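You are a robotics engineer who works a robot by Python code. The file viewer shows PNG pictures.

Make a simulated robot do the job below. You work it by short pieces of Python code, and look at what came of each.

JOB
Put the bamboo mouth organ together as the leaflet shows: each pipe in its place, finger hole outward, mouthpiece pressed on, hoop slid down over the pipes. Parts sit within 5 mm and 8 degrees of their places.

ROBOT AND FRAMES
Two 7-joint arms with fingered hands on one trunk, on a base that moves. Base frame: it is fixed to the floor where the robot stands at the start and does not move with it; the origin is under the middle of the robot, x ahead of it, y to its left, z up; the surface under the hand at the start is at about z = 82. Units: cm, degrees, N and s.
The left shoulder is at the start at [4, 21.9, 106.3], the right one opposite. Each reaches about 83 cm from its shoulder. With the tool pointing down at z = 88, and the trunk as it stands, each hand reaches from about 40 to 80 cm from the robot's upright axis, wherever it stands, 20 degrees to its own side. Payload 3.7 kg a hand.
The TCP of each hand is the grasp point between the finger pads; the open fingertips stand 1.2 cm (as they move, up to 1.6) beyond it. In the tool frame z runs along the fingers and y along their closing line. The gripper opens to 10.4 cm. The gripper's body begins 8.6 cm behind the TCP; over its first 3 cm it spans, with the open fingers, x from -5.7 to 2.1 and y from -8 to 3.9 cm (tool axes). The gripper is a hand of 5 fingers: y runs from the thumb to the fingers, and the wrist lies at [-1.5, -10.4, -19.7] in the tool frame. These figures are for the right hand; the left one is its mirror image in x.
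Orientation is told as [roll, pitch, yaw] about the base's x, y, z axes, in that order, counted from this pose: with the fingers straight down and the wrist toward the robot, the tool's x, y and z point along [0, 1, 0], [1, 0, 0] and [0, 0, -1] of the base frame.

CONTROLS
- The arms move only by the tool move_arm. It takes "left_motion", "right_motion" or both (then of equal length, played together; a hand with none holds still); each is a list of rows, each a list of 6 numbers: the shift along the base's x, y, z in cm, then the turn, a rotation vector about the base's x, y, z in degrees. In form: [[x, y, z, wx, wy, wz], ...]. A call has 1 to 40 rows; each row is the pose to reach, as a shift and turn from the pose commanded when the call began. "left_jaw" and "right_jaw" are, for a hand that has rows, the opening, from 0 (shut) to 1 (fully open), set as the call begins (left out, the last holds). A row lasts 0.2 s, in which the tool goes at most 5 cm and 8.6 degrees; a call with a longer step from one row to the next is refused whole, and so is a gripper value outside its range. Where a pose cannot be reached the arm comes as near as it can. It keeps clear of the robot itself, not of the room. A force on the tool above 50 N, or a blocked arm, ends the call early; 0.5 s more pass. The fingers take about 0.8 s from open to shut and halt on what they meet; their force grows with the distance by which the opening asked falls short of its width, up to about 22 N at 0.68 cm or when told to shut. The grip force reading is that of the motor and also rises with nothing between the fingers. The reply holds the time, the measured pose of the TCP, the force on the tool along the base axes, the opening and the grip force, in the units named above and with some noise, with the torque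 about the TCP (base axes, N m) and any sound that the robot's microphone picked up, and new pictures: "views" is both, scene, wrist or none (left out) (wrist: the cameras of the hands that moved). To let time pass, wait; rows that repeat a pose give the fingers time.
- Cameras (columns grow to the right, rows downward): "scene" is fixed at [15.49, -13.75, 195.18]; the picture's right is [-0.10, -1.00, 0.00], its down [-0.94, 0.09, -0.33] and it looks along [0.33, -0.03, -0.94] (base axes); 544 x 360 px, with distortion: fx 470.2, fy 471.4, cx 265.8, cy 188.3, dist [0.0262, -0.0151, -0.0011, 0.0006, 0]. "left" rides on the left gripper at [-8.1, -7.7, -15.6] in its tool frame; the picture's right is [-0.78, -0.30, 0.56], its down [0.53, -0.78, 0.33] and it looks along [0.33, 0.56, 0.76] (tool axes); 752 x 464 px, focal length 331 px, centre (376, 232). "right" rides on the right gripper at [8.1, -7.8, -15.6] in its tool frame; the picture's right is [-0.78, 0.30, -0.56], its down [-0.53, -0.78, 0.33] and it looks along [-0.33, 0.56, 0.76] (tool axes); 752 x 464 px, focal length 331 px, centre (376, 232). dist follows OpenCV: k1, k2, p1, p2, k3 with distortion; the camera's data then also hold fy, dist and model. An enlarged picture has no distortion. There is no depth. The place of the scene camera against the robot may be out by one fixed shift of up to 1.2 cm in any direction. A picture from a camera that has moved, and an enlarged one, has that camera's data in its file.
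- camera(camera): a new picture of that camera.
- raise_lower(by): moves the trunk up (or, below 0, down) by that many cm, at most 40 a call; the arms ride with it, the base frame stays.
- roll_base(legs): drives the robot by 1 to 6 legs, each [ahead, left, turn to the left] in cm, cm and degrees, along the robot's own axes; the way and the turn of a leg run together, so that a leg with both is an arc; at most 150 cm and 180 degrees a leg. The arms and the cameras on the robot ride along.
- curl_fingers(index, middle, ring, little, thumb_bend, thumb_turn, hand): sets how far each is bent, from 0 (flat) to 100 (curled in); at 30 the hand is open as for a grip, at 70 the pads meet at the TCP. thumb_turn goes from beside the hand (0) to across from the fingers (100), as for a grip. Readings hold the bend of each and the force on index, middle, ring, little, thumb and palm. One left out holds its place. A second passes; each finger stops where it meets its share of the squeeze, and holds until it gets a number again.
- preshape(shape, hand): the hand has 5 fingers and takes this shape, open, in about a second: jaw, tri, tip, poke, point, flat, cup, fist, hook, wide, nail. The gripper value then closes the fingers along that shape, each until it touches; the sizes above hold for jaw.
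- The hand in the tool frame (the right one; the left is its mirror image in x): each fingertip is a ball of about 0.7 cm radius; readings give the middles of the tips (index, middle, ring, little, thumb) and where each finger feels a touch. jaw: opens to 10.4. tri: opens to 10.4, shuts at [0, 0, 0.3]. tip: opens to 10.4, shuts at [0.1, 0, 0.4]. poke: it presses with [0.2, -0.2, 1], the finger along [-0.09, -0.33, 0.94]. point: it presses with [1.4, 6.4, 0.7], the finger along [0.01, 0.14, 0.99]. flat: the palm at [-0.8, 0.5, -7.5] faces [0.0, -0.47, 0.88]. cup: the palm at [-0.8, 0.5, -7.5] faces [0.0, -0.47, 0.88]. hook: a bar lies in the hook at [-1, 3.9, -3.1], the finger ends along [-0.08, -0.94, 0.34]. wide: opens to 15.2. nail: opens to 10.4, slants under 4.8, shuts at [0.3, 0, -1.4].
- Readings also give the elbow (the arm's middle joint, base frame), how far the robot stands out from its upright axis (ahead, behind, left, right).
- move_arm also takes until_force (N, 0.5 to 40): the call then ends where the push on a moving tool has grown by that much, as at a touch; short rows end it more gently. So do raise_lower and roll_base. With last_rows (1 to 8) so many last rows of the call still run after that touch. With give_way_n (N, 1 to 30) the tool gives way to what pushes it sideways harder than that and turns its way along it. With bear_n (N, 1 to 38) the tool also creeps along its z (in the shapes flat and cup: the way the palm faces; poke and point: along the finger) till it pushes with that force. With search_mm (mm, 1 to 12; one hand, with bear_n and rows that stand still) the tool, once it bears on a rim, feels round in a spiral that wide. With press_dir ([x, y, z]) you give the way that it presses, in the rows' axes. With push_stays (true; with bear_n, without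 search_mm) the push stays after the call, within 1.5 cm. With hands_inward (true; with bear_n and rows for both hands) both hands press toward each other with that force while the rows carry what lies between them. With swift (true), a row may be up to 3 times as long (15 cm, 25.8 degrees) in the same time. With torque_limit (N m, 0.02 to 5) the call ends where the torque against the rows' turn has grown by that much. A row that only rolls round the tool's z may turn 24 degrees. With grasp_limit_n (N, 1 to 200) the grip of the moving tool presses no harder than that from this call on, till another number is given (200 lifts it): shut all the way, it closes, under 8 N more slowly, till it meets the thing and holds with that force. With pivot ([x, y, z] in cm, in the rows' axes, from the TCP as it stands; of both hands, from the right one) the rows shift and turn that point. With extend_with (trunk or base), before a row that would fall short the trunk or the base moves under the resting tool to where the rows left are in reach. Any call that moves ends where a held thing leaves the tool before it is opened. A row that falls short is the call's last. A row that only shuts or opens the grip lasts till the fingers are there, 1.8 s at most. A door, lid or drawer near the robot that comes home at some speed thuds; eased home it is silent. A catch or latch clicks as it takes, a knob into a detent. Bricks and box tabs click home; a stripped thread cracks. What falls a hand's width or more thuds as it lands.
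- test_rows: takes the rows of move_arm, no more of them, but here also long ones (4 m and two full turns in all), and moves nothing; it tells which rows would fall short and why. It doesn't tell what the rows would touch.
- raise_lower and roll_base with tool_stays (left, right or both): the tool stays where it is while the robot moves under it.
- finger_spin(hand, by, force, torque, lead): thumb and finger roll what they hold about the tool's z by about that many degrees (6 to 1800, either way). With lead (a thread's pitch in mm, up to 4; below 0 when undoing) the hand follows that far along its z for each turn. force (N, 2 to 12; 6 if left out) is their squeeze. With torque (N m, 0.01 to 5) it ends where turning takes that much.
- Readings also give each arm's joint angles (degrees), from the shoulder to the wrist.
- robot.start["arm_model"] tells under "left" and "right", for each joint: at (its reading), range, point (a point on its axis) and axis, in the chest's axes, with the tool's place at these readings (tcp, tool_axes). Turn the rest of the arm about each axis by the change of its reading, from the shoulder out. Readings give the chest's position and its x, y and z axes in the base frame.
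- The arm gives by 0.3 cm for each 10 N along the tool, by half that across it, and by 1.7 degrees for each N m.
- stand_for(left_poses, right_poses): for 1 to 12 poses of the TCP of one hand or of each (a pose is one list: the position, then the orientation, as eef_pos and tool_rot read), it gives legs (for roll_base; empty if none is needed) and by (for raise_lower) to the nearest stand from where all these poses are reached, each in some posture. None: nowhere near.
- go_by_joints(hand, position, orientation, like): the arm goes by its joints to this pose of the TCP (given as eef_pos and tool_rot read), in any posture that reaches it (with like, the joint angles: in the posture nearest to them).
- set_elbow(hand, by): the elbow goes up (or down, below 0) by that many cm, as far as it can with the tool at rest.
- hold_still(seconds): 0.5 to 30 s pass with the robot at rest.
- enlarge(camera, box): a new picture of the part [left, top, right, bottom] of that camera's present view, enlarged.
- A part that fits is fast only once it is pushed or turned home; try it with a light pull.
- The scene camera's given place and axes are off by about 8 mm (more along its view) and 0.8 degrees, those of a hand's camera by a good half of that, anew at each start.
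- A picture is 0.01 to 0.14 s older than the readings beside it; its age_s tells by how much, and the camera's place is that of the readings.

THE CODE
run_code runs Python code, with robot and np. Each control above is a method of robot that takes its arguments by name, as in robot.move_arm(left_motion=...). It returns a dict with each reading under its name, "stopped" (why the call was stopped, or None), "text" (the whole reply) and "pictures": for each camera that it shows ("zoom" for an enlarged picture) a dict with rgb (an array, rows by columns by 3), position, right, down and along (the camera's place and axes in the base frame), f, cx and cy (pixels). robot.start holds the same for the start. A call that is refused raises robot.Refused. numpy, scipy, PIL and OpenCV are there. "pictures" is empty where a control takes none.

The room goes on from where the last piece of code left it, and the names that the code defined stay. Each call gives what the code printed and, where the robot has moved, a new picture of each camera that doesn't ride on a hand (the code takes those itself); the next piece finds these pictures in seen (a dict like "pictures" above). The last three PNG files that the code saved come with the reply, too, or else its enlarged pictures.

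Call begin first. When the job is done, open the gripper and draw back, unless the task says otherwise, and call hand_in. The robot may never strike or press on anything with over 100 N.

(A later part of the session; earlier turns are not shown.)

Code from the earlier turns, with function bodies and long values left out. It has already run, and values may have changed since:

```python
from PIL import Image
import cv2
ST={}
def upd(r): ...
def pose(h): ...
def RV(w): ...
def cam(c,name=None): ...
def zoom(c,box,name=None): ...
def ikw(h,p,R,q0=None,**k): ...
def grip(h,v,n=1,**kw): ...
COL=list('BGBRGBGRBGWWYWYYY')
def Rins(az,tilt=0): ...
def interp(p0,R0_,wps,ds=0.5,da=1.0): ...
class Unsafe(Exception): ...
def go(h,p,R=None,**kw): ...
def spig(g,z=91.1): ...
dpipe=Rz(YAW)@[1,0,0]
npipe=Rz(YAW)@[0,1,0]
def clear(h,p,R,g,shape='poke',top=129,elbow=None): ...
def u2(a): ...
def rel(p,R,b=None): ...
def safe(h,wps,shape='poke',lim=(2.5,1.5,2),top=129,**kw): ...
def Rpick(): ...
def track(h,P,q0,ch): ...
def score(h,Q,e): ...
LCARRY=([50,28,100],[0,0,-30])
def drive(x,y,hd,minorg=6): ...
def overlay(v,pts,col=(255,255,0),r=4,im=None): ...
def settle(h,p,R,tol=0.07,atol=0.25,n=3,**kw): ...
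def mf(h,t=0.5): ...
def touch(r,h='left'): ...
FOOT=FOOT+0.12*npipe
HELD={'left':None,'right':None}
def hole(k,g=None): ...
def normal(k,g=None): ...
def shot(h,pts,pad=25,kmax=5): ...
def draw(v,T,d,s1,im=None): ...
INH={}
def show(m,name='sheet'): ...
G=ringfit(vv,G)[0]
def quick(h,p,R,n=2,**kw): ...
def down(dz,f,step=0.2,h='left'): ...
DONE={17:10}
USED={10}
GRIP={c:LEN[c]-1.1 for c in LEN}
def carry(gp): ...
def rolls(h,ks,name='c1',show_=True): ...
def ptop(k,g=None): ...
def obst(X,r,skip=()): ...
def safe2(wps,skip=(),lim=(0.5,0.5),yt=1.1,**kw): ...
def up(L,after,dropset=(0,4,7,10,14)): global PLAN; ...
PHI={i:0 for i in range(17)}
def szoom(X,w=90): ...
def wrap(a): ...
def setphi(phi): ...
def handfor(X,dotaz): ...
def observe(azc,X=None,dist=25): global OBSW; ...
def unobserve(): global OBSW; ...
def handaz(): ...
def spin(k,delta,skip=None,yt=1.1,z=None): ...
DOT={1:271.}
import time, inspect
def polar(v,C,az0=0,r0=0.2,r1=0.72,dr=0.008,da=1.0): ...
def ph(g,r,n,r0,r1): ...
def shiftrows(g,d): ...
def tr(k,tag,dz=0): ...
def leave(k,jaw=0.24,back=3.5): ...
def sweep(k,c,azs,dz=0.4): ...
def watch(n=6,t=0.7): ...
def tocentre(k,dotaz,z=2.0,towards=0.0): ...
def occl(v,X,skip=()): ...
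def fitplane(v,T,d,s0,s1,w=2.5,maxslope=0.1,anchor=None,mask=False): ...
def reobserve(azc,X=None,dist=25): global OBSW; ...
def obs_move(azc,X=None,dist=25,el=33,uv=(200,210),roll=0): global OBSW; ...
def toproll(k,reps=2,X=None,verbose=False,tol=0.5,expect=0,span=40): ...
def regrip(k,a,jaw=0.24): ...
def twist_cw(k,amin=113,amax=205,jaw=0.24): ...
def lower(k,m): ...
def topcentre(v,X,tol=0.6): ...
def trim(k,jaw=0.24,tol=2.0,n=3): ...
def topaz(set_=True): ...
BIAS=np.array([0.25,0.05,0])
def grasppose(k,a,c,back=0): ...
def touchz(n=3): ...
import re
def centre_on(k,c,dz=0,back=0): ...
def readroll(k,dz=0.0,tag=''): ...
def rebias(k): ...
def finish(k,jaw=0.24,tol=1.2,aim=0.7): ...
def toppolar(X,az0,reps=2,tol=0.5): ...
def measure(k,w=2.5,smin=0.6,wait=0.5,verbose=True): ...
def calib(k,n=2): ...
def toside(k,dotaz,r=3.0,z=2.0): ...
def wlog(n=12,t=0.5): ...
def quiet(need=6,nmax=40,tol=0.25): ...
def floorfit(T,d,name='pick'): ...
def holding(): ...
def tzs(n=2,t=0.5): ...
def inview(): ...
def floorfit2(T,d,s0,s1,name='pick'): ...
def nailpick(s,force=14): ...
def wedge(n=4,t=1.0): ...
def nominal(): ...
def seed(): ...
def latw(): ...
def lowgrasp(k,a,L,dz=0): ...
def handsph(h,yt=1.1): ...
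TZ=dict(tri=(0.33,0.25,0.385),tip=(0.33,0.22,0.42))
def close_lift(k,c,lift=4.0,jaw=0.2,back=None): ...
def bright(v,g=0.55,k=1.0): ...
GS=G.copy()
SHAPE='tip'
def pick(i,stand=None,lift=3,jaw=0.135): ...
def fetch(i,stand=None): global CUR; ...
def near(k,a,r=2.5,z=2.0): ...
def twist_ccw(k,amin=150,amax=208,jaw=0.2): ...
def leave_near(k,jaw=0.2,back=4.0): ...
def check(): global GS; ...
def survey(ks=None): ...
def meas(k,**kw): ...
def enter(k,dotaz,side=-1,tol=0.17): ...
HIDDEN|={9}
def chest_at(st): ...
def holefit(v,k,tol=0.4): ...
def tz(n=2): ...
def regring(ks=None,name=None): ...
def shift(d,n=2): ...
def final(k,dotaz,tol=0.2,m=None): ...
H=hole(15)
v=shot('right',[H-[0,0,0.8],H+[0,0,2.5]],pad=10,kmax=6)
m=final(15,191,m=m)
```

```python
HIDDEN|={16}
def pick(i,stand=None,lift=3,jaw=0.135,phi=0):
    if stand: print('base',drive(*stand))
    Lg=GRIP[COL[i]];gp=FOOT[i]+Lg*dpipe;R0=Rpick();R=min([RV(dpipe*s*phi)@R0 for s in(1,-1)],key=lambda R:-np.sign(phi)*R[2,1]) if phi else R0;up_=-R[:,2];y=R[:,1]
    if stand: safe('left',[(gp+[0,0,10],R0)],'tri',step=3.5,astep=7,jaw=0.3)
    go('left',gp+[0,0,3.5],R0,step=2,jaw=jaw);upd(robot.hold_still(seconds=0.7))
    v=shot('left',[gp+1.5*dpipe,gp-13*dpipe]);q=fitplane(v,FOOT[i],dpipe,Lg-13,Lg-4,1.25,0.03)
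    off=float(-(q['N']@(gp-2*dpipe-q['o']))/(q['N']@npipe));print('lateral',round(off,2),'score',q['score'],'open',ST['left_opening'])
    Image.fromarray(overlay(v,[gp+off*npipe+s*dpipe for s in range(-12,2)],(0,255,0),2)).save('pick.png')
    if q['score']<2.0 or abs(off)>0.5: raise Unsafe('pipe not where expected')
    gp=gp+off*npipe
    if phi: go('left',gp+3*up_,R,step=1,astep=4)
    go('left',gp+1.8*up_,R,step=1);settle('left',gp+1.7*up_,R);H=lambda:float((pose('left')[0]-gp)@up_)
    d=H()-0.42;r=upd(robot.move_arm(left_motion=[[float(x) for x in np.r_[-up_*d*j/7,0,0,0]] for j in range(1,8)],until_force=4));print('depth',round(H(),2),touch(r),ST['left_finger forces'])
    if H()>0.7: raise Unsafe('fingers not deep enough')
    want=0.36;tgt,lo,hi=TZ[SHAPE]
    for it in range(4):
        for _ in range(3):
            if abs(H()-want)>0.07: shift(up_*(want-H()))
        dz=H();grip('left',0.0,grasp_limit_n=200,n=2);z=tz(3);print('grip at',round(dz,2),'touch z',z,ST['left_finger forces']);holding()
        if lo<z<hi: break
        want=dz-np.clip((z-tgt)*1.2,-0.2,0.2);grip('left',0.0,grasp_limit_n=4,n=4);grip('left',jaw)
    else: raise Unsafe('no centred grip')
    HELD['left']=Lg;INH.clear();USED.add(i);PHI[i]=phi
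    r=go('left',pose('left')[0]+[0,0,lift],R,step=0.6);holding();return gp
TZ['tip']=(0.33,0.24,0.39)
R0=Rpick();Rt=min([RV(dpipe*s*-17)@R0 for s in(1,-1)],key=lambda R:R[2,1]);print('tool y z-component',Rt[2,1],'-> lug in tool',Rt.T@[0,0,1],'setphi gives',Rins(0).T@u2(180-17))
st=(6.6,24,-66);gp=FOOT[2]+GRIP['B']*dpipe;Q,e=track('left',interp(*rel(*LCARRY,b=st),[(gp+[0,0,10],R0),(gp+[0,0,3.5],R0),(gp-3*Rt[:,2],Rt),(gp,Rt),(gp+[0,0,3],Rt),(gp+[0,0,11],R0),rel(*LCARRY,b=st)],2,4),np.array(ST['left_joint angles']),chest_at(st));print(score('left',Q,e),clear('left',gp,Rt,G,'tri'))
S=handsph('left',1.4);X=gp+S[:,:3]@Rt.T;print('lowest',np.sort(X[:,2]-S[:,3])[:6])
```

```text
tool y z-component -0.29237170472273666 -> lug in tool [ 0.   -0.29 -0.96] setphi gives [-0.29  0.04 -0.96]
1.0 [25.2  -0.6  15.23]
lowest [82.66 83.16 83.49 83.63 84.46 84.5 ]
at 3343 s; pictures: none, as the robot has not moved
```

```python
import types
used=set()
for n,f in list(globals().items()):
    if isinstance(f,types.FunctionType): used|={x for x in f.__code__.co_names if x in globals() and not callable(globals()[x]) and not isinstance(globals()[x],types.ModuleType)}
print(sorted(used))
```

```text
['ARM', 'BIAS', 'CAMP', 'COL', 'CUR', 'DONE', 'DOT', 'FD', 'FOOT', 'FT', 'G', 'GLOG', 'GP', 'GRIP', 'GS', 'HE', 'HELD', 'HIDDEN', 'INH', 'INS', 'LASTOFF', 'LCARRY', 'LEAF0', 'LEN', 'LOBS', 'LOG', 'LU', 'LW', 'MID', 'OBSW', 'ORG', 'PHI', 'PLAN', 'QL0', 'QR0', 'R0', 'RCARRY', 'RDOT', 'SHAPE', 'SKIP', 'ST', 'T', 'TEMPL', 'TIP', 'TZ', 'USED', 'WORK', 'YAW', 'Z', 'ax', 'dpipe', 'npipe', 'r_', 'robot', 'seen', 'x']
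at 3343 s; pictures: none, as the robot has not moved
```

```python
R0=np.array([[0,1,0],[1,0,0],[0,0,-1.]]).T
p_,Rl_=pose('left');print(np.round(Rl_.T@rel(*LCARRY)[1],2));print(ikw('left',p_,Rl_),ST['left_joint angles'])
v_=cam('left');print(v_['position'],p_+Rl_@[-8.1,-7.7,-15.6])
Rp_=Rpick();Rt=min([RV(dpipe*s*-17)@Rp_ for s in(1,-1)],key=lambda R:R[2,1]);print('lug in tool',Rt.T@[0,0,1],'setphi gives',Rins(0).T@u2(180-17))
st=(6.6,24,-66);gp=FOOT[2]+GRIP['B']*dpipe;Q,e=track('left',interp(*rel(*LCARRY,b=st),[(gp+[0,0,10],Rp_),(gp+[0,0,3.5],Rp_),(gp-3*Rt[:,2],Rt),(gp,Rt),(gp+[0,0,3],Rt),(gp+[0,0,11],Rp_),rel(*LCARRY,b=st)],2,4),np.array(ST['left_joint angles']),chest_at(st));print(score('left',Q,e))
S=handsph('left',1.4);X=gp+S[:,:3]@Rt.T;print('lowest',np.sort(X[:,2]-S[:,3])[:6])
A3=FOOT[3];dd=(X-A3)-np.outer((X-A3)@dpipe,dpipe);print('to red pipe',np.sort(np.linalg.norm(dd,axis=1)-0.6-S[:,3])[:4])
```

```text
[[ 1.    0.   -0.01]
 [-0.    1.    0.  ]
 [ 0.01  0.    1.  ]]
(array([ 89.02,  64.8 , -65.13, 101.83,  89.57, -76.95,   7.5 ]), 0.0) [89.0, 64.9, -65.1, 102.0, 89.6, -76.9, 7.5]
[ 31.01  -8.17 115.59] [ 31.04  -8.09 115.6 ]
lug in tool [ 0.   -0.29 -0.96] setphi gives [-0.   -0.29 -0.96]
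12.71581759322924
lowest [82.66 83.16 83.49 83.63 84.46 84.5 ]
to red pipe [0.1  0.23 0.95 2.36]
at 3343 s; pictures: none, as the robot has not moved
```

```python
BIAS[:]=[0.24,0.06,0];G[4]=GS[4]=-93.9
gp=pick(2,(6.6,24,-66),phi=-17);setphi(-17);CUR=2
holding();go('left',gp+[0,0,11],Rpick(),step=2,astep=4);carry(gp)
up(HELD['left'],sweep(14,'B',[185],4)+sweep(14,'B',[185,208,180]));holding();seed()
observe(220,hole(14)+[0,0,1],24)
near(14,186,r=2.8);regring();seed();m=calib(14);topaz();print(ST['left_joint angles'],tz(1))
```

```text
base [6.04, 23.23, -65.6]
lateral 0.21 score 2.71 open 1.29
depth 0.35 [] [0.1, 0.0, 0.1, 0.0, 0.1, 0.0]
grip at 0.35 touch z 0.312 [22.1, 0.1, 0.0, 0.0, 21.5, 0.1]
base [-14.19, -14.3, -23.9]
drops [(11, 0), (10, 4), (10, 7), (3, 10), (3, 14)]
seed -2.05 2.85
obs (22, 0, (200, 210), array([ 8.57, 11.34, 17.07]))
[(13, [0.08, -0.02], 0.25), (14, [-0.05, 0.07], 0.47)]
seed -1.61 2.67
ok  rad 2.18 tan 1.31 z 1.49 tilt [-2.  2.] dot 168.9 sc 2.5 2.4 res 0.8 axial [-0.55] dotaz None Lc 32.48
ok  rad 2.15 tan 1.30 z 1.49 tilt [-2.1  1.9] dot 168.9 sc 2.6 2.4 res 0.7 axial [0.0] dotaz None Lc 32.48
top az 174.2 (thought 168.9) cc 0.71 best overall 5 off [-0.47  0.07]
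[106.3, 23.4, -68.5, 111.7, 25.6, -88.3, -15.5] 0.288
at 3385 s; pictures: scene, pick.png, sheet.png
```

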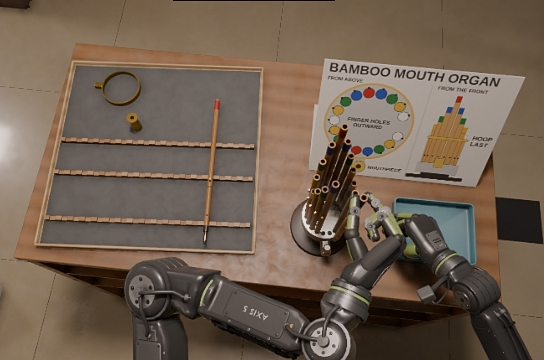

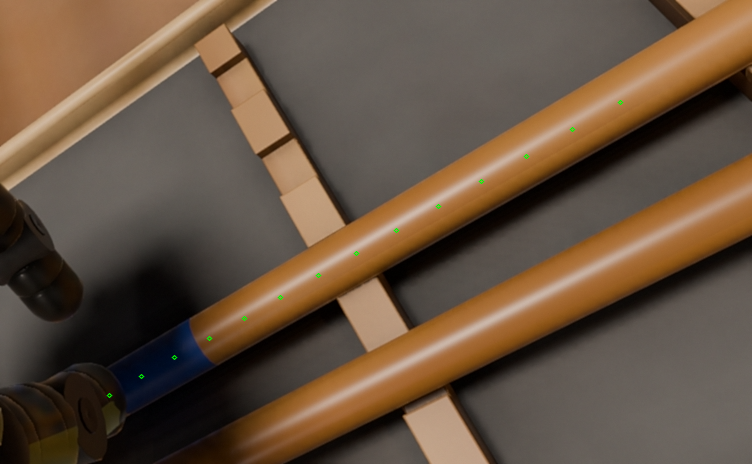

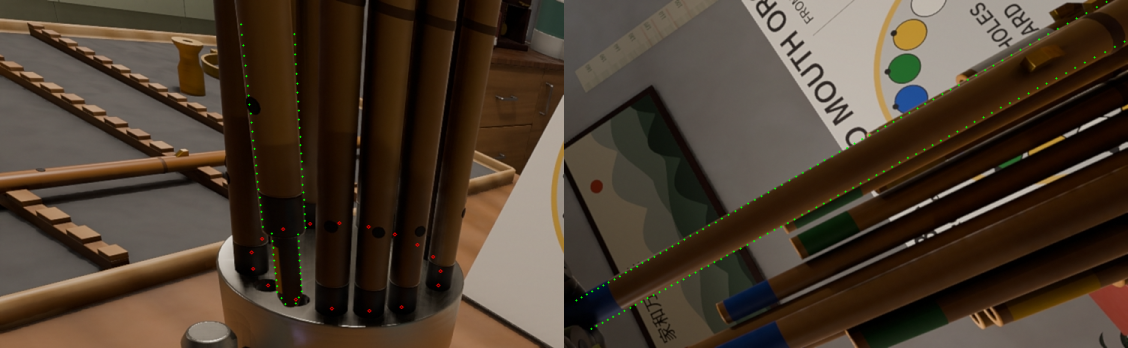

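```python
HELD['left']=32.4;GRIP['B']=32.3
def enter(k,dotaz,side=-1,tol=0.2):
    m=meas(k);safe2([handfor(hole(k)+[0,0,0.9]+1.6*side*u2(normal(k)),dotaz)],lim=(0.3,0.1),step=0.8,astep=3);m=meas(k,w=1.8)
    return final(k,dotaz,tol)
m=enter(14,177,side=1)
DONE[14]=CUR;DOT[14]=m['dot'];unobserve();G[:]=GS;readroll(14,0.4,'entered');rebias(14)
DOT[14]+=spin(14,wrap(normal(14)-DOT[14]));holding();print(handaz(),pose('left')[0])
r=down(pose('left')[0][2]-(88.62+32.48)-0.35,3,0.2)
finish(14,jaw=0.16);print(DOT[14],BIAS,handaz());toproll(12,verbose=True)
```

```text
ok  rad 2.34 tan 0.52 z 1.49 tilt [-1.5  0.5] dot 174.2 sc 2.4 2.5 res 0.5 axial [0.0, 0.05] dotaz 173.7 Lc 32.45
ok  rad 1.24 tan -0.39 z 0.84 tilt [-0.6 -0.9] dot 176.9 sc 2.8 2.5 res 1.1 axial [0.14, 0.2] dotaz 178.4 Lc 32.48
ok  rad 0.28 tan 0.42 z 0.57 tilt [-0.4  1.1] dot 177.0 sc 2.3 2.6 res 2.6 axial [0.07, 0.1] dotaz 184.7 Lc 32.49
ok  rad 0.10 tan 0.35 z 0.55 tilt [0.2 1.5] dot 177.0 sc 2.4 2.0 res 0.9 axial [0.06, 0.12] dotaz 176.3 Lc 32.49
ok  rad -0.59 tan 0.06 z 0.52 tilt [-1.1  1.4] dot 177.0 sc 2.3 2.3 res 1.9 axial [0.23, 0.31] dotaz 182.3 Lc 32.48
ok  rad 0.05 tan 0.10 z 0.53 tilt [-0.5  1.5] dot 176.9 sc 2.8 2.0 res 1.7 axial [0.2, 0.29] dotaz 177.7 Lc 32.48
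down 1.78 False [-0.8, 0.6, -0.5]
ok  rad -0.16 tan -0.16 z -1.25 tilt [-0.9  1. ] dot 176.9 sc 2.7 2.1 res 1.9 axial [0.27, 0.35] dotaz 179.6 Lc 32.47
    entered expect -9.2 None
197.81254614301054 [ 40.7  -30.48 122.81]
down 1.28 of 1.3600000000000079 F [-0.6, -0.1, 0.6] stop False []
    fine expect 0.0 (-0.6, 0.71, (0.67, 89), [-0.44, -0.02])
Traceback (most recent call last):
  File "code232", line 9, in <module>
    finish(14,jaw=0.16);print(DOT[14],BIAS,handaz());toproll(12,verbose=True)
    ~~~~~~^^^^^^^^^^^^^
  File "code159", line 18, in finish
    DOT[k]+=spin(k,-e)
            ~~~~^^^^^^
  File "code100", line 28, in safe2
    if (cl.min(0)<np.minimum(lim,c0-0.1)).any(): raise Unsafe('organ clearance %s at %s'%(cl.min(0),cl.argmin(0)/len(P)))
                                                 ^^^^^^^^^^^^^^^^^^^^^^^^^^^^^^^^^^^^^^^^^^^^^^^^^^^^^^^^^^^^^^^^^^^^^^^^
Unsafe: organ clearance [0.22 9.  ] at [0. 0.]
at 3403 s; pictures: scene, sheet.png
```

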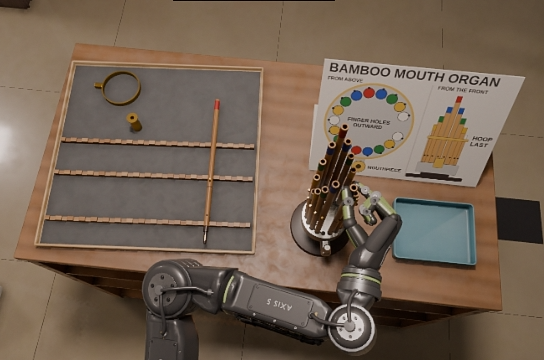

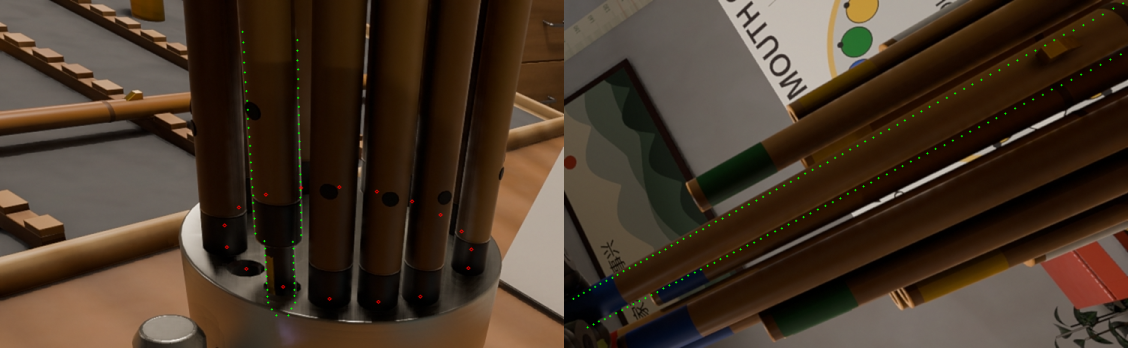

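```python
def clear2(p,R,skip=(),yt=1.1):
    S=handsph('left',yt);c=obst(p-BIAS*0.8+S[:,:3]@R.T,S[:,3],skip).min();c2=9
    if HELD['left']:
        L=HELD['left'];T,d=(INH['T'],INH['d']) if 'T' in INH else (np.array([-L,0,.35]),np.array([1.,0,0]));s=np.arange(0.4,L,0.8)
        c2=obst(p+(T+s[:,None]*d)@R.T,np.where(s<2.8,0.38,0.6),skip).min()
    return c,c2
print(BIAS,tz(2),ST['left_fingertips'])
Image.fromarray(cv2.resize(np.asarray(szoom(ptop(14))['rgb']),None,fx=1.5,fy=1.5,interpolation=cv2.INTER_CUBIC)).save('c1.png')
finish(14,jaw=0.16);print(DOT[14],BIAS,handaz());toproll(12,verbose=True)
Image.fromarray(cv2.resize(np.asarray(szoom(ptop(14))['rgb']),None,fx=1.5,fy=1.5,interpolation=cv2.INTER_CUBIC)).save('c2.png')
```

```text
[0.58 0.19 0.  ] 0.268 [[-0.08, 0.99, 0.42], [0.73, -0.26, -5.78], [2.47, -0.34, -6.68], [3.72, -0.63, -6.99], [0.0, -0.98, 0.34]]
    fine expect -0.6 (-0.7, 0.71, (0.69, -91), [-0.32, -0.04])
    fine expect 0.8 (1.1, 0.72, (0.67, -89), [0.11, 0.04])
down 0.36 of 0.7 F [-1.0, -0.2, 2.3] stop True []
seat force [-0.08  0.1   1.08] height vs nominal 0.02
    released expect 1.1 (0.8, 0.7, (0.65, 91), [-0.0, 0.0])
186.9 [0.5  0.21 0.  ] 199.31409887329374
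top 12 {'roll': 0.4, 'cc': 0.74, 'other': (0.66, -90), 'p16': 0.1, 'p12': 0.4, 'off': [-0.01, 0.24]}
at 3410 s; pictures: scene, c1.png, c2.png
```

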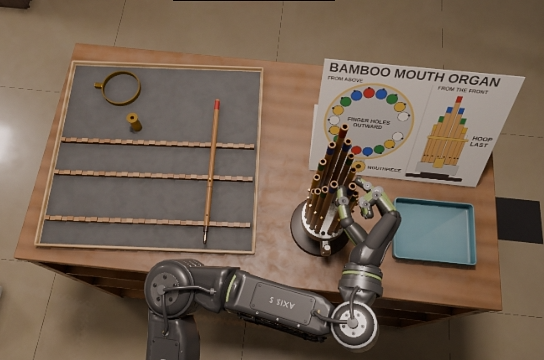

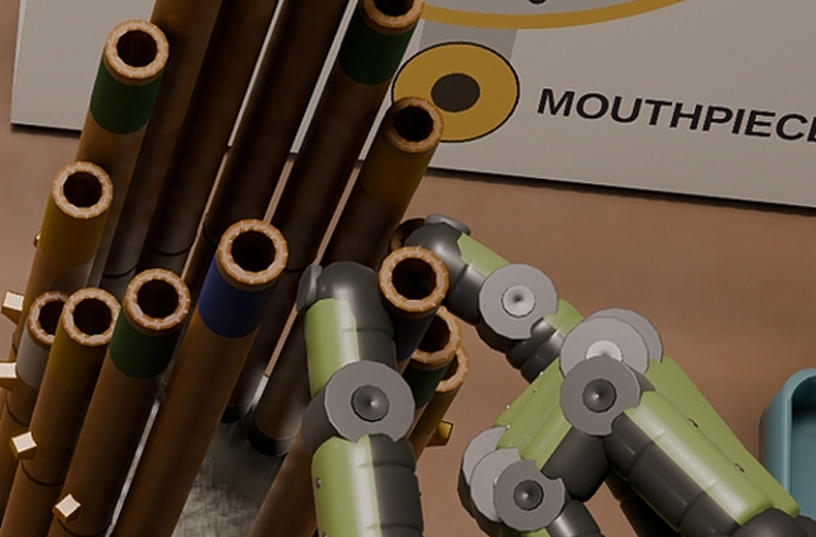

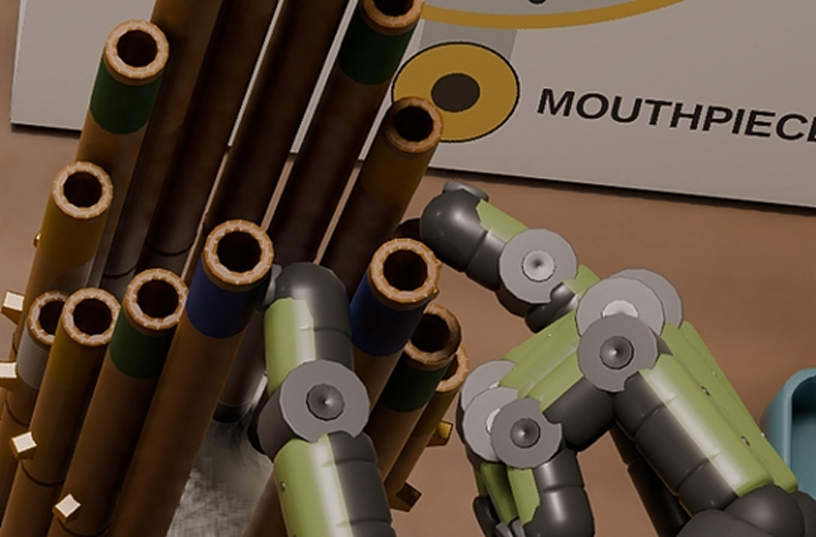

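```python
p,R=pose('left');d=-R[:,2]+0.06*R[:,1]
upd(robot.move_arm(left_motion=[[float(x) for x in np.r_[d*0.3*j,0,0,0]] for j in range(1,9)]));print(mf('left'))
leave_near(14,jaw=0.16,back=2.0);HIDDEN|={1};check();
```

```text
[-0.16  0.18 -0.04]
ring [ 44.92 -29.99  91.55   4.08 -93.73] n 10 {9: 0.2, 8: 7.0, 10: 1.2, 11: -0.3}
ring lost
rolls {2: (-1.7, 0.6), 3: (0.4, 0.59), 4: (0.7, 0.69), 5: (-0.9, 0.74), 6: (-0.8, 0.69), 7: (0.7, 0.72), 8: (1.8, 0.81), 10: (-0.5, 0.67), 11: (-0.1, 0.77), 12: (0.1, 0.7), 14: (1.0, 0.7), 15: (0.9, 0.47)}
at 3423 s; pictures: scene, s1.png
```

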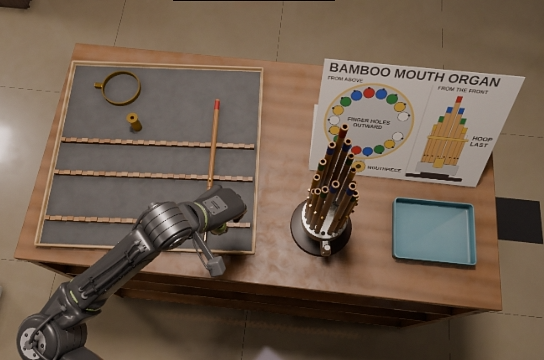

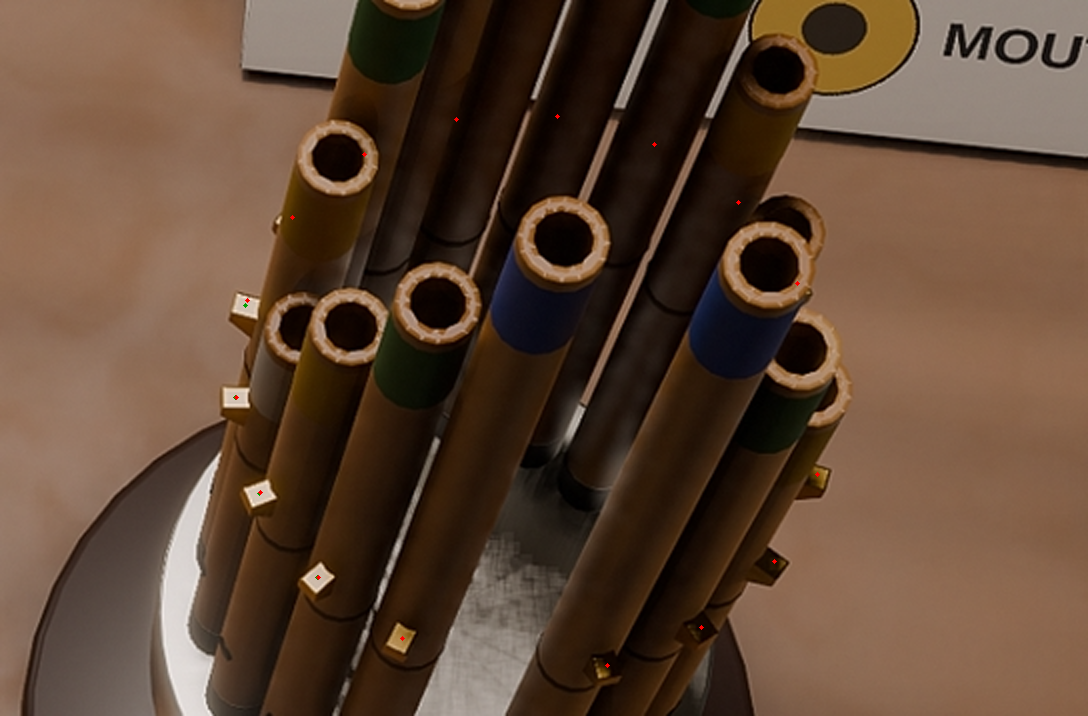

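```python
SHAPE='tri';upd(robot.preshape(shape='tri',hand='left'));grip('left',0.3);G[:]=[44.92,-29.99,91.55,4.08,-93.85];GS=G.copy();BIAS[:]=[0.27,0.05,0]
TZ['tri']=(0.33,0.27,0.37)
def touches(n=3,t=0.6):
    Z=[]
    for _ in range(n):
        r=upd(robot.hold_still(seconds=t));tt=touch(r);v=[[float(x) for x in s.split(',')] for s in re.findall(r'\[([-\d., ]+)\]',tt[0])] if tt else []
        if len(v)==3: Z.append([a[2] for a in v])
    return np.round(np.mean(Z,0),2) if Z else None
gp=pick(3,(6.6,24,-72),lift=2.5,jaw=0.18);setphi(0);CUR=3
for it in range(10):
    print(touches(4),np.array(ST['left_fingertips'])[[0,1,4],2],ST['left_finger forces'],inview());holding()
Image.fromarray(np.asarray(zoom('left',[330,70,752,340])['rgb'])).save('c1.png')
```

```text
base [6.22, 23.62, -71.9]
lateral 0.04 score 2.7 open 1.9
depth 0.43 [] [0.0, 0.1, 0.1, 0.0, 0.1, 0.0]
grip at 0.43 touch z 0.394 [10.9, 9.1, 0.0, 0.1, 20.5, 0.0]
grip at 0.42 touch z 0.367 [10.0, 10.8, 0.0, 0.0, 21.0, 0.1]
[0.42 0.31 0.3 ] [0.43 0.39 0.33] [9.7, 11.6, 0.0, 0.1, 21.1, 0.0] (-0.99, -0.22, 2.69)
[0.42 0.28 0.28] [0.43 0.39 0.33] [9.7, 11.2, 0.0, 0.0, 20.8, 0.0] (-1.16, -0.22, 2.69)
[0.44 0.32 0.27] [0.43 0.39 0.33] [9.6, 11.3, 0.0, 0.0, 20.9, 0.0] (-1.0, -0.22, 2.69)
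[0.41 0.34 0.31] [0.43 0.39 0.33] [9.6, 11.2, 0.2, 0.0, 20.9, 0.0] (-1.4, -0.2, 2.7)
[0.43 0.31 0.32] [0.43 0.39 0.33] [9.7, 11.4, 0.1, 0.1, 20.9, 0.0] (-1.38, -0.2, 2.7)
[0.36 0.36 0.34] [0.43 0.39 0.33] [9.7, 11.3, 0.1, 0.1, 21.0, 0.1] (-1.4, -0.18, 2.7)
[0.38 0.31 0.32] [0.38 0.39 0.33] [9.8, 10.5, 0.1, 0.0, 20.3, 0.1] (-1.82, -0.16, 2.74)
[0.41 0.3  0.27] [0.38 0.39 0.33] [9.8, 10.5, 0.0, 0.0, 20.3, 0.1] (-1.66, -0.16, 2.73)
[0.4  0.33 0.3 ] [0.38 0.39 0.33] [10.0, 10.6, 0.1, 0.0, 20.5, 0.0] (-1.59, -0.16, 2.73)
[0.42 0.34 0.31] [0.38 0.39 0.33] [10.0, 10.6, 0.0, 0.0, 20.5, 0.0] (-1.59, -0.16, 2.73)
at 3473 s; pictures: scene, pick.png, c1.png
```

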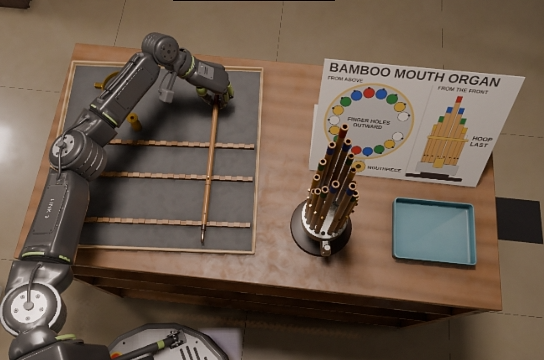

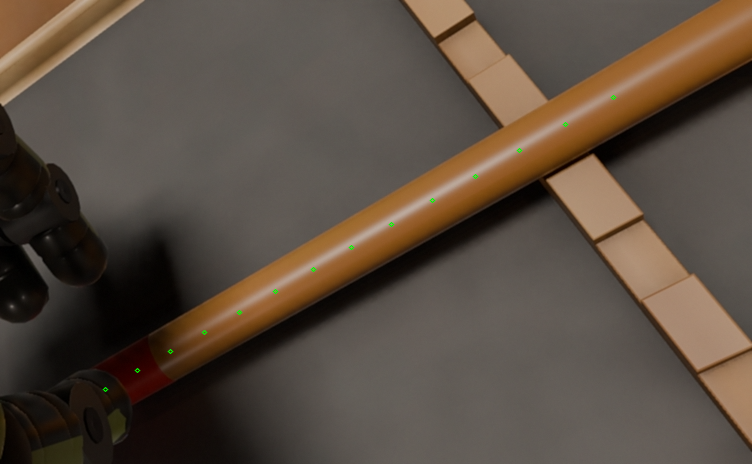

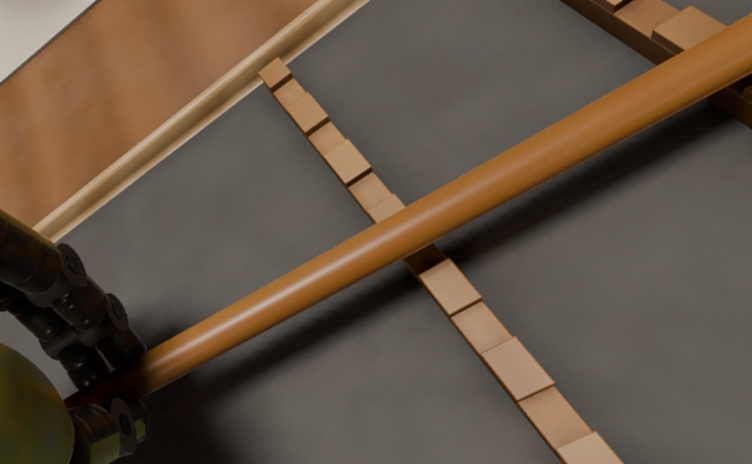

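```python
go('left',pose('left')[0]+[0,0,3],Rpick(),step=0.6)
for it in range(6):
    print(touches(4),np.array(ST['left_fingertips'])[[0,1,4],2],ST['left_finger forces'],inview());holding()
Image.fromarray(np.asarray(zoom('left',[330,70,752,340])['rgb'])).save('c1.png')
```

```text
[0.39 0.33 0.31] [0.38 0.32 0.33] [10.4, 10.0, 0.0, 0.0, 20.7, 0.0] (-1.63, -0.62, 2.71)
[0.44 0.37 0.29] [0.38 0.4  0.33] [10.2, 9.5, 0.0, 0.1, 19.8, 0.0] (-1.88, -0.56, 2.74)
[0.39 0.41 0.32] [0.38 0.4  0.33] [10.1, 9.6, 0.0, 0.1, 19.8, 0.0] (-1.88, -0.58, 2.74)
[0.38 0.4  0.28] [0.43 0.37 0.3 ] [8.1, 11.7, 0.0, 0.0, 19.7, 0.1] (-4.5, -0.52, 2.73)
[0.43 0.37 0.27] [0.42 0.44 0.22] [11.2, 8.9, 0.1, 0.1, 19.9, 0.0] (0.27, -0.7, 2.49)
[0.4  0.43 0.32] [0.45 0.43 0.25] [10.7, 10.6, 0.0, 0.0, 21.3, 0.0] (-1.66, -0.64, 2.71)
at 3490 s; pictures: scene, c1.png
```

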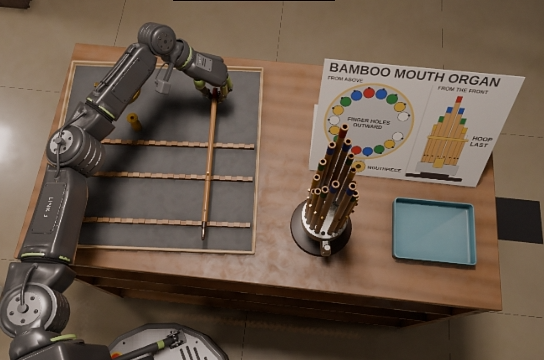

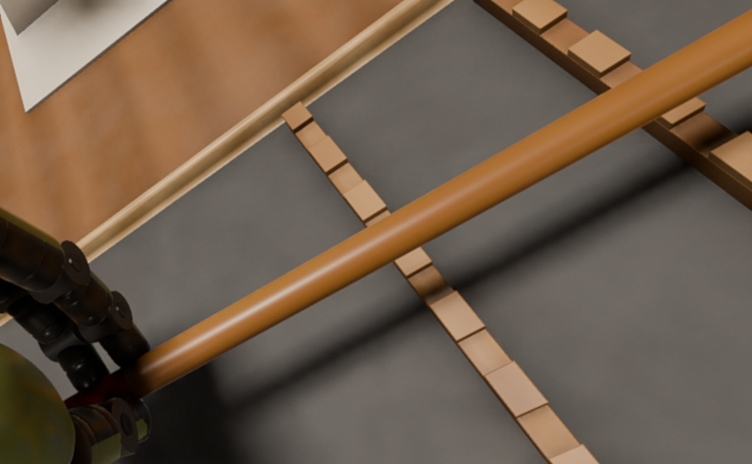

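```python
carry(gp);print(touches(1,0.5))
up(HELD['left'],sweep(13,'R',[160],4)+sweep(13,'R',[165,158,175]));holding();print(touches(1,0.5));seed()
observe(198,hole(13)+[0,0,1],24);regring();Gr=G.copy();G[:]=GS
near(13,164,r=3.2,z=1.8);G[:]=Gr;seed();m=calib(13);topaz();print(ST['left_joint angles'],touches(1,0.5))
```

```text
base [-14.57, -14.66, -23.9]
[0.46 0.25 0.3 ]
drops [(32, 0), (20, 4), (6, 7), (2, 10), (2, 14)]
[0.35 0.46 0.27]
seed -1.27 2.75
obs (30, 0, (200, 210), array([ 8.7 , 12.31, 22.84]))
[(13, [0.08, -0.02], 0.57)]
seed -1.33 2.78
ok  rad 2.63 tan 0.16 z 2.39 tilt [-1.3  0.4] dot 163.9 sc 2.4 2.7 res 0.1 axial [0.52, 0.52] dotaz 163.0 Lc 36.34
ok  rad 2.67 tan -0.34 z 2.35 tilt [-1.5 -0.4] dot 163.9 sc 2.7 2.7 res 0.1 axial [-0.03, -0.03] dotaz 163.7 Lc 36.38
top az 166.1 (thought 163.9) cc 0.63 best overall 2 off [0.12 0.  ]
[107.6, 39.0, -59.8, 110.7, 52.3, -61.3, -35.0] [0.36 0.33 0.32]
at 3514 s; pictures: scene, sheet.png
```

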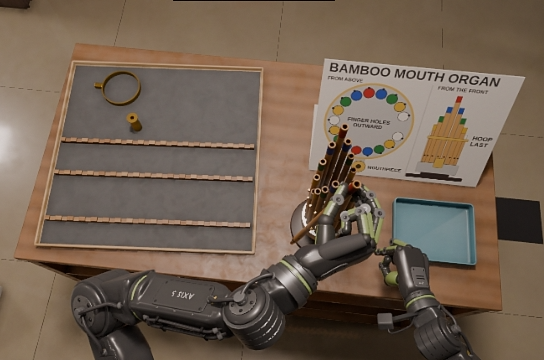

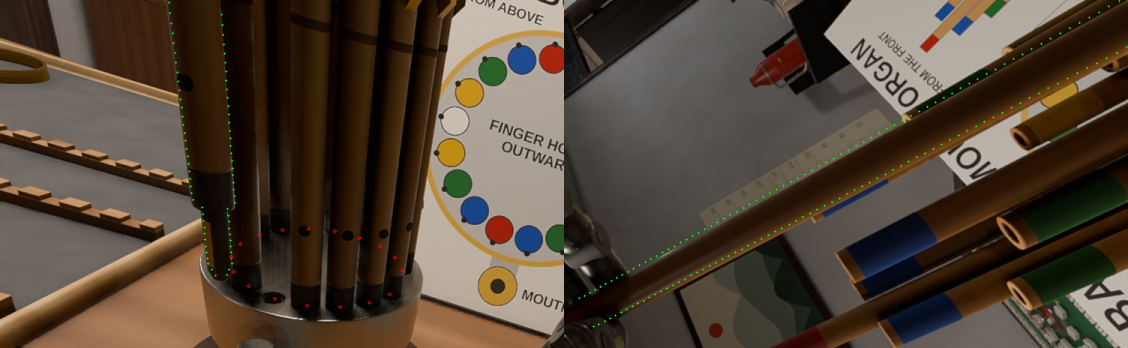

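```python
print(ST['left_finger forces'],ST['left_fingertips'],latw())
r=upd(robot.hold_still(seconds=0.5));print(touch(r),ST['left_finger forces'],ST['left_fingertips'],latw())
Image.fromarray(cv2.resize(np.asarray(szoom(np.r_[G[:2]-[4,0],108],130)['rgb']),None,fx=1.7,fy=1.7,interpolation=cv2.INTER_CUBIC)).save('c1.png')
```

```text
[9.1, 11.1, 0.0, 0.1, 20.2, 0.0] [[-0.99, 0.64, 0.3], [0.7, 1.13, 0.38], [2.45, -0.42, -6.54], [3.67, -0.58, -6.9], [0.24, -1.23, 0.33]] (-7.61, 2.04)
['left_touch: [[-0.87, 0.32, 0.25], [0.84, 0.61, 0.46], -, -, [0.04, -0.68, 0.26]]'] [10.0, 11.1, 0.1, 0.0, 21.1, 0.0] [[-0.99, 0.64, 0.3], [0.7, 1.13, 0.38], [2.45, -0.42, -6.54], [3.67, -0.58, -6.9], [0.18, -1.18, 0.31]] (-7.25, 2.15)
at 3514 s; pictures: scene, c1.png
```

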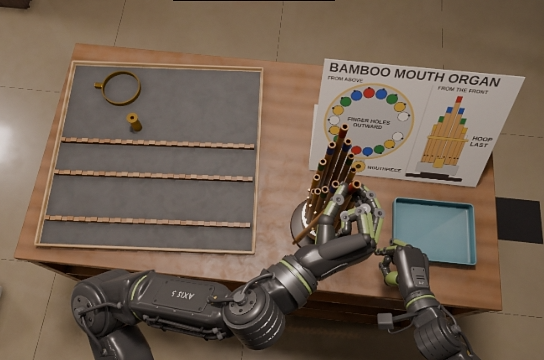

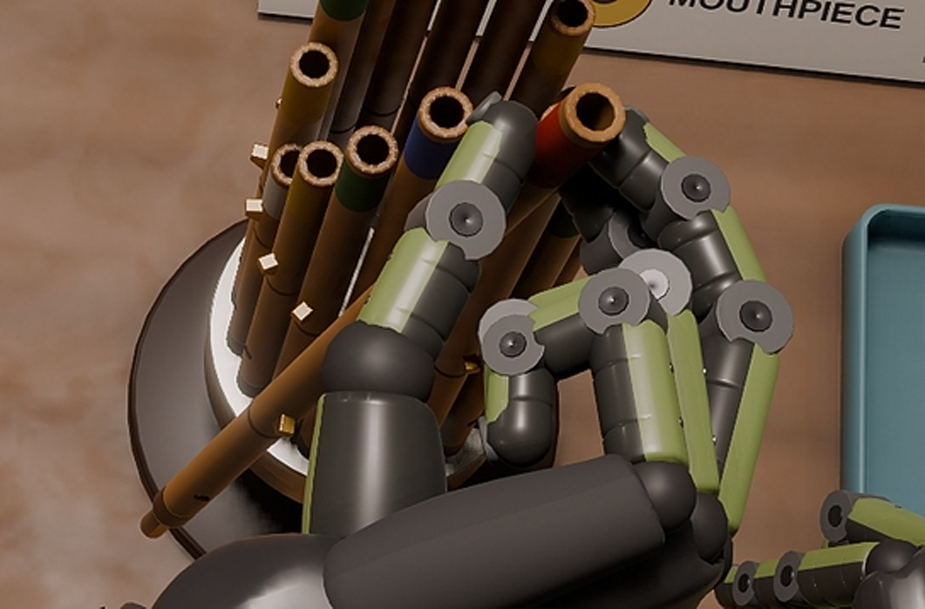

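```python
for it in range(8):
    r=upd(robot.hold_still(seconds=0.5));l=latw();print(touch(r),ST['left_finger forces'][:2],l);holding()
    if abs(l[0])<2.5 and it>0: break
```

```text
['left_touch: [[-1.05, 0.43, 0.28], [1.04, 0.57, 0.34], -, -, [0.04, -0.74, 0.32]]'] [11.6, 10.3] (-4.42, 2.71)
['left_touch: [[-0.62, 0.52, 0.39], [1.03, 0.33, 0.31], -, -, [0.05, -0.77, 0.28]]'] [12.2, 8.0] (0.53, 2.7)
at 3515 s; pictures: scene, 6378_zoom.png, 6380_zoom.png
```

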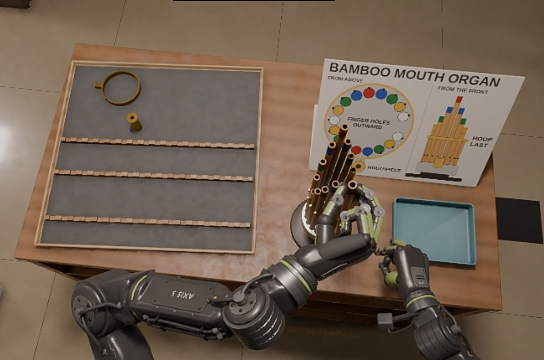

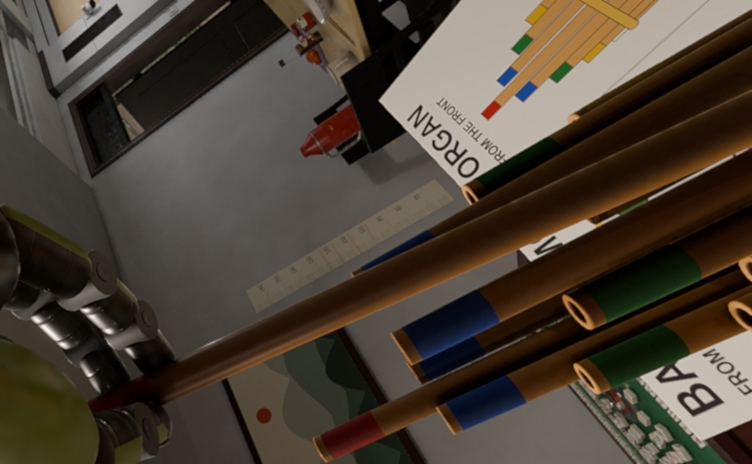

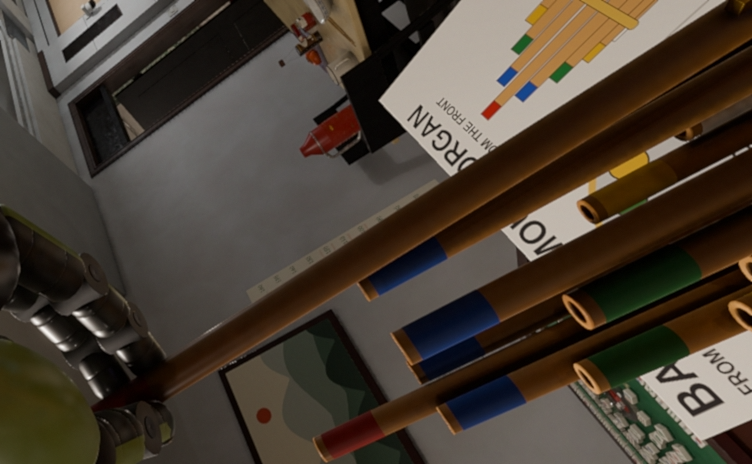

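```python
def quiet(need=3,nmax=16,tol=0.35):
    o=[]
    for _ in range(nmax):
        upd(robot.hold_still(seconds=0.5));o.append(latw()[0]);holding()
        if len(o)>=need and np.ptp(o[-need:])<tol and abs(o[-1])<4: break
    print('lateral',o);return o[-1]
def meas(k,**kw):
    for it in range(3):
        m=measure(k,**kw);holding()
        if m['ok']: return m
        kw['w']=2.8
        if it==0: seed()
    show(m);raise Unsafe('bad fit')
quiet();seed();m=calib(13,1);print(touches(1,0.5))
m=enter(13,166.5,side=1)
```

```text
lateral [-1.52, -1.52, -2.08, -2.35, -2.3]
seed -2.35 2.75
ok  rad 2.84 tan -0.75 z 2.30 tilt [-1.4 -1. ] dot 166.1 sc 2.6 2.5 res 0.7 axial [-0.09, -0.07] dotaz 164.6 Lc 36.44
[0.42 0.3  0.34]
ok  rad 2.70 tan -0.23 z 2.30 tilt [-1.4 -0.1] dot 166.1 sc 2.8 2.7 res 0.5 axial [0.0, 0.03] dotaz 162.0 Lc 36.43
ok  rad 1.17 tan -0.27 z 0.72 tilt [-0.4 -0.6] dot 166.4 sc 2.4 2.5 res 1.0 axial [0.13, 0.18] dotaz 158.8 Lc 36.44
ok  rad 0.40 tan 0.34 z 0.59 tilt [0.5 0.7] dot 166.4 sc 2.5 2.7 res 0.5 axial [0.01, 0.04] dotaz 163.1 Lc 36.44
ok  rad -0.08 tan -0.16 z 0.34 tilt [0.2 0.2] dot 166.4 sc 2.4 2.1 res 0.5 axial [0.06, 0.04] dotaz 166.8 Lc 36.43
down 1.47 False [-0.2, -0.2, 0.0]
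ok  rad -0.11 tan -0.24 z -1.13 tilt [0.1 0.2] dot 166.3 sc 2.6 2.1 res 0.6 axial [0.08, 0.06] dotaz 170.5 Lc 36.44
at 3526 s; pictures: scene, sheet.png
```

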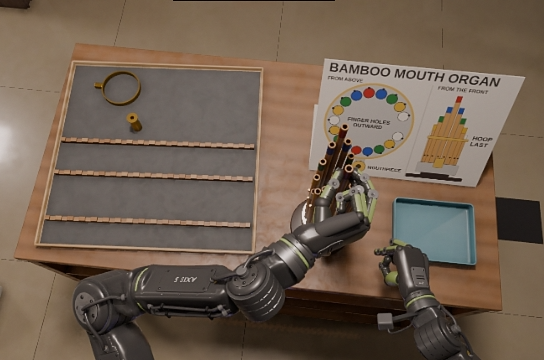

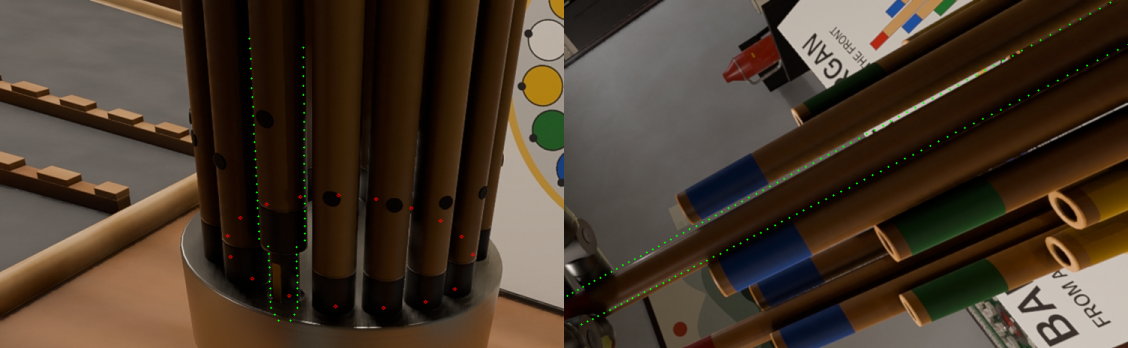

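```python
HELD['left']=36.45;GRIP['R']=36.7
lower(13,m);G[:]=GS;readroll(13,0.4,'entered');rebias(13)
finish(13,jaw=0.2);print(trim(13,jaw=0.2),BIAS,handaz())
o=rolls('right',[12,13,14,15,16,17],'c1')
unobserve();leave_near(13);survey();z=szoom(np.r_[G[:2],107],110);Image.fromarray(cv2.resize(np.asarray(z['rgb']),None,fx=2,fy=2,interpolation=cv2.INTER_CUBIC)).save('s1.png')
```

```text
down 1.44 of 1.3995460217310969 F [-0.4, -0.2, -0.5] stop False []
left above seat 0.37
    entered expect 0.1 (-1.9, 0.68, (0.63, -92), [0.17, 0.29])
    fine expect -1.9 (-1.9, 0.68, (0.63, -92), [0.17, 0.29])
    fine expect 0.7 (0.8, 0.63, (0.62, -89), [-0.13, -0.03])
down 0.15 of 0.7 F [-0.8, -0.3, 1.4] stop True []
seat force [0.13 0.07 0.86] height vs nominal 0.06
    released expect 0.8 (1.2, 0.69, (0.65, -89), [-0.02, -0.01])
1.1999999999999886 [ 0.24 -0.07  0.  ] 166.6577676300793
  k12 view off -57 c 0.29 sc 2.7 own False roll None
  k13 view off -34 c 0.06 sc 3.0 own False roll -2.0
  k14 view off -10 c 0.01 sc 2.9 own True roll 0.8
  k15 view off 14 c -0.01 sc 2.9 own True roll -2.3
  k16 view off 37 c -0.01 sc 3.0 own True roll -6.8
  k17 view off 60 c -0.30 sc 2.8 own False roll None
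rolls {2: (-2.1, 0.42), 3: (0.4, 0.59), 4: (0.7, 0.69), 5: (-1.0, 0.74), 6: (-0.8, 0.69), 7: (0.6, 0.72), 8: (1.8, 0.82), 10: (-0.5, 0.66), 11: (0.0, 0.77), 12: (0.0, 0.72), 13: (1.4, 0.66), 14: (1.0, 0.71), 15: (0.8, 0.48)}
at 3549 s; pictures: scene, c1.png, s1.png
```

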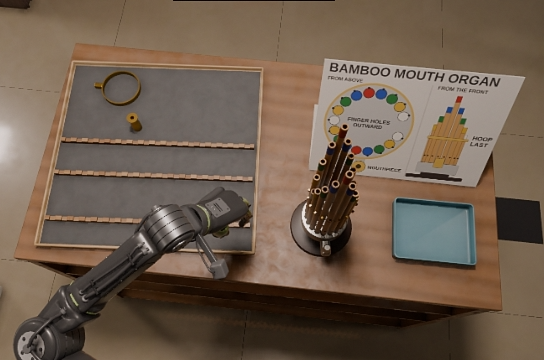

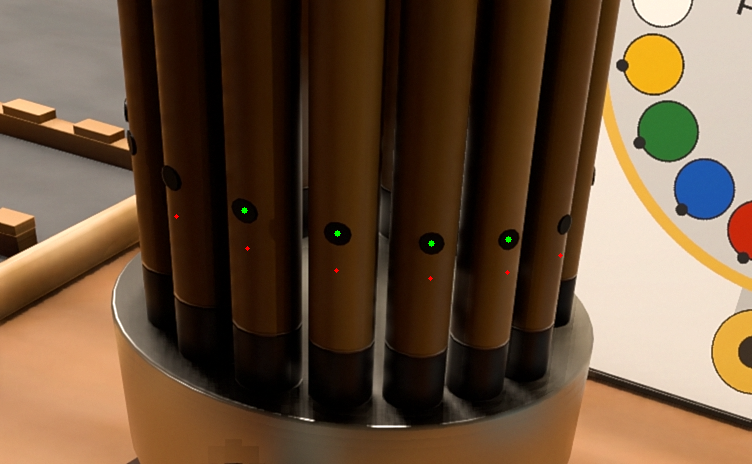

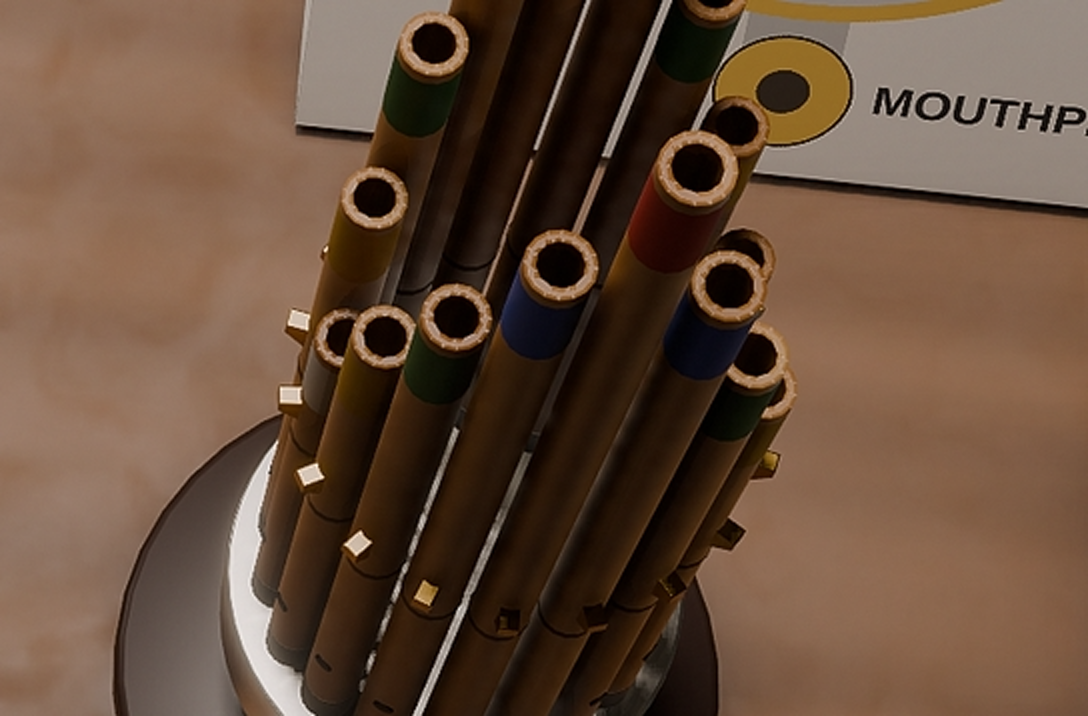

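```python
print(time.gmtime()[3:5])
Image.fromarray(cv2.resize(np.asarray(zoom('scene',[410,70,530,190])['rgb']),None,fx=2,fy=2,interpolation=cv2.INTER_CUBIC)).save('c1.png')
z=zoom('scene',[75,62,180,140]);z['h']='scene';Image.fromarray(cv2.resize(np.asarray(z['rgb']),None,fx=2,fy=2,interpolation=cv2.INTER_CUBIC)).save('c2.png');ZS=z
Image.fromarray(cv2.resize(np.asarray(szoom(spig(G))['rgb']),None,fx=2,fy=2,interpolation=cv2.INTER_CUBIC)).save('c3.png')
```

```text
(6, 9)
at 3549 s; pictures: c1.png, c2.png, c3.png
```

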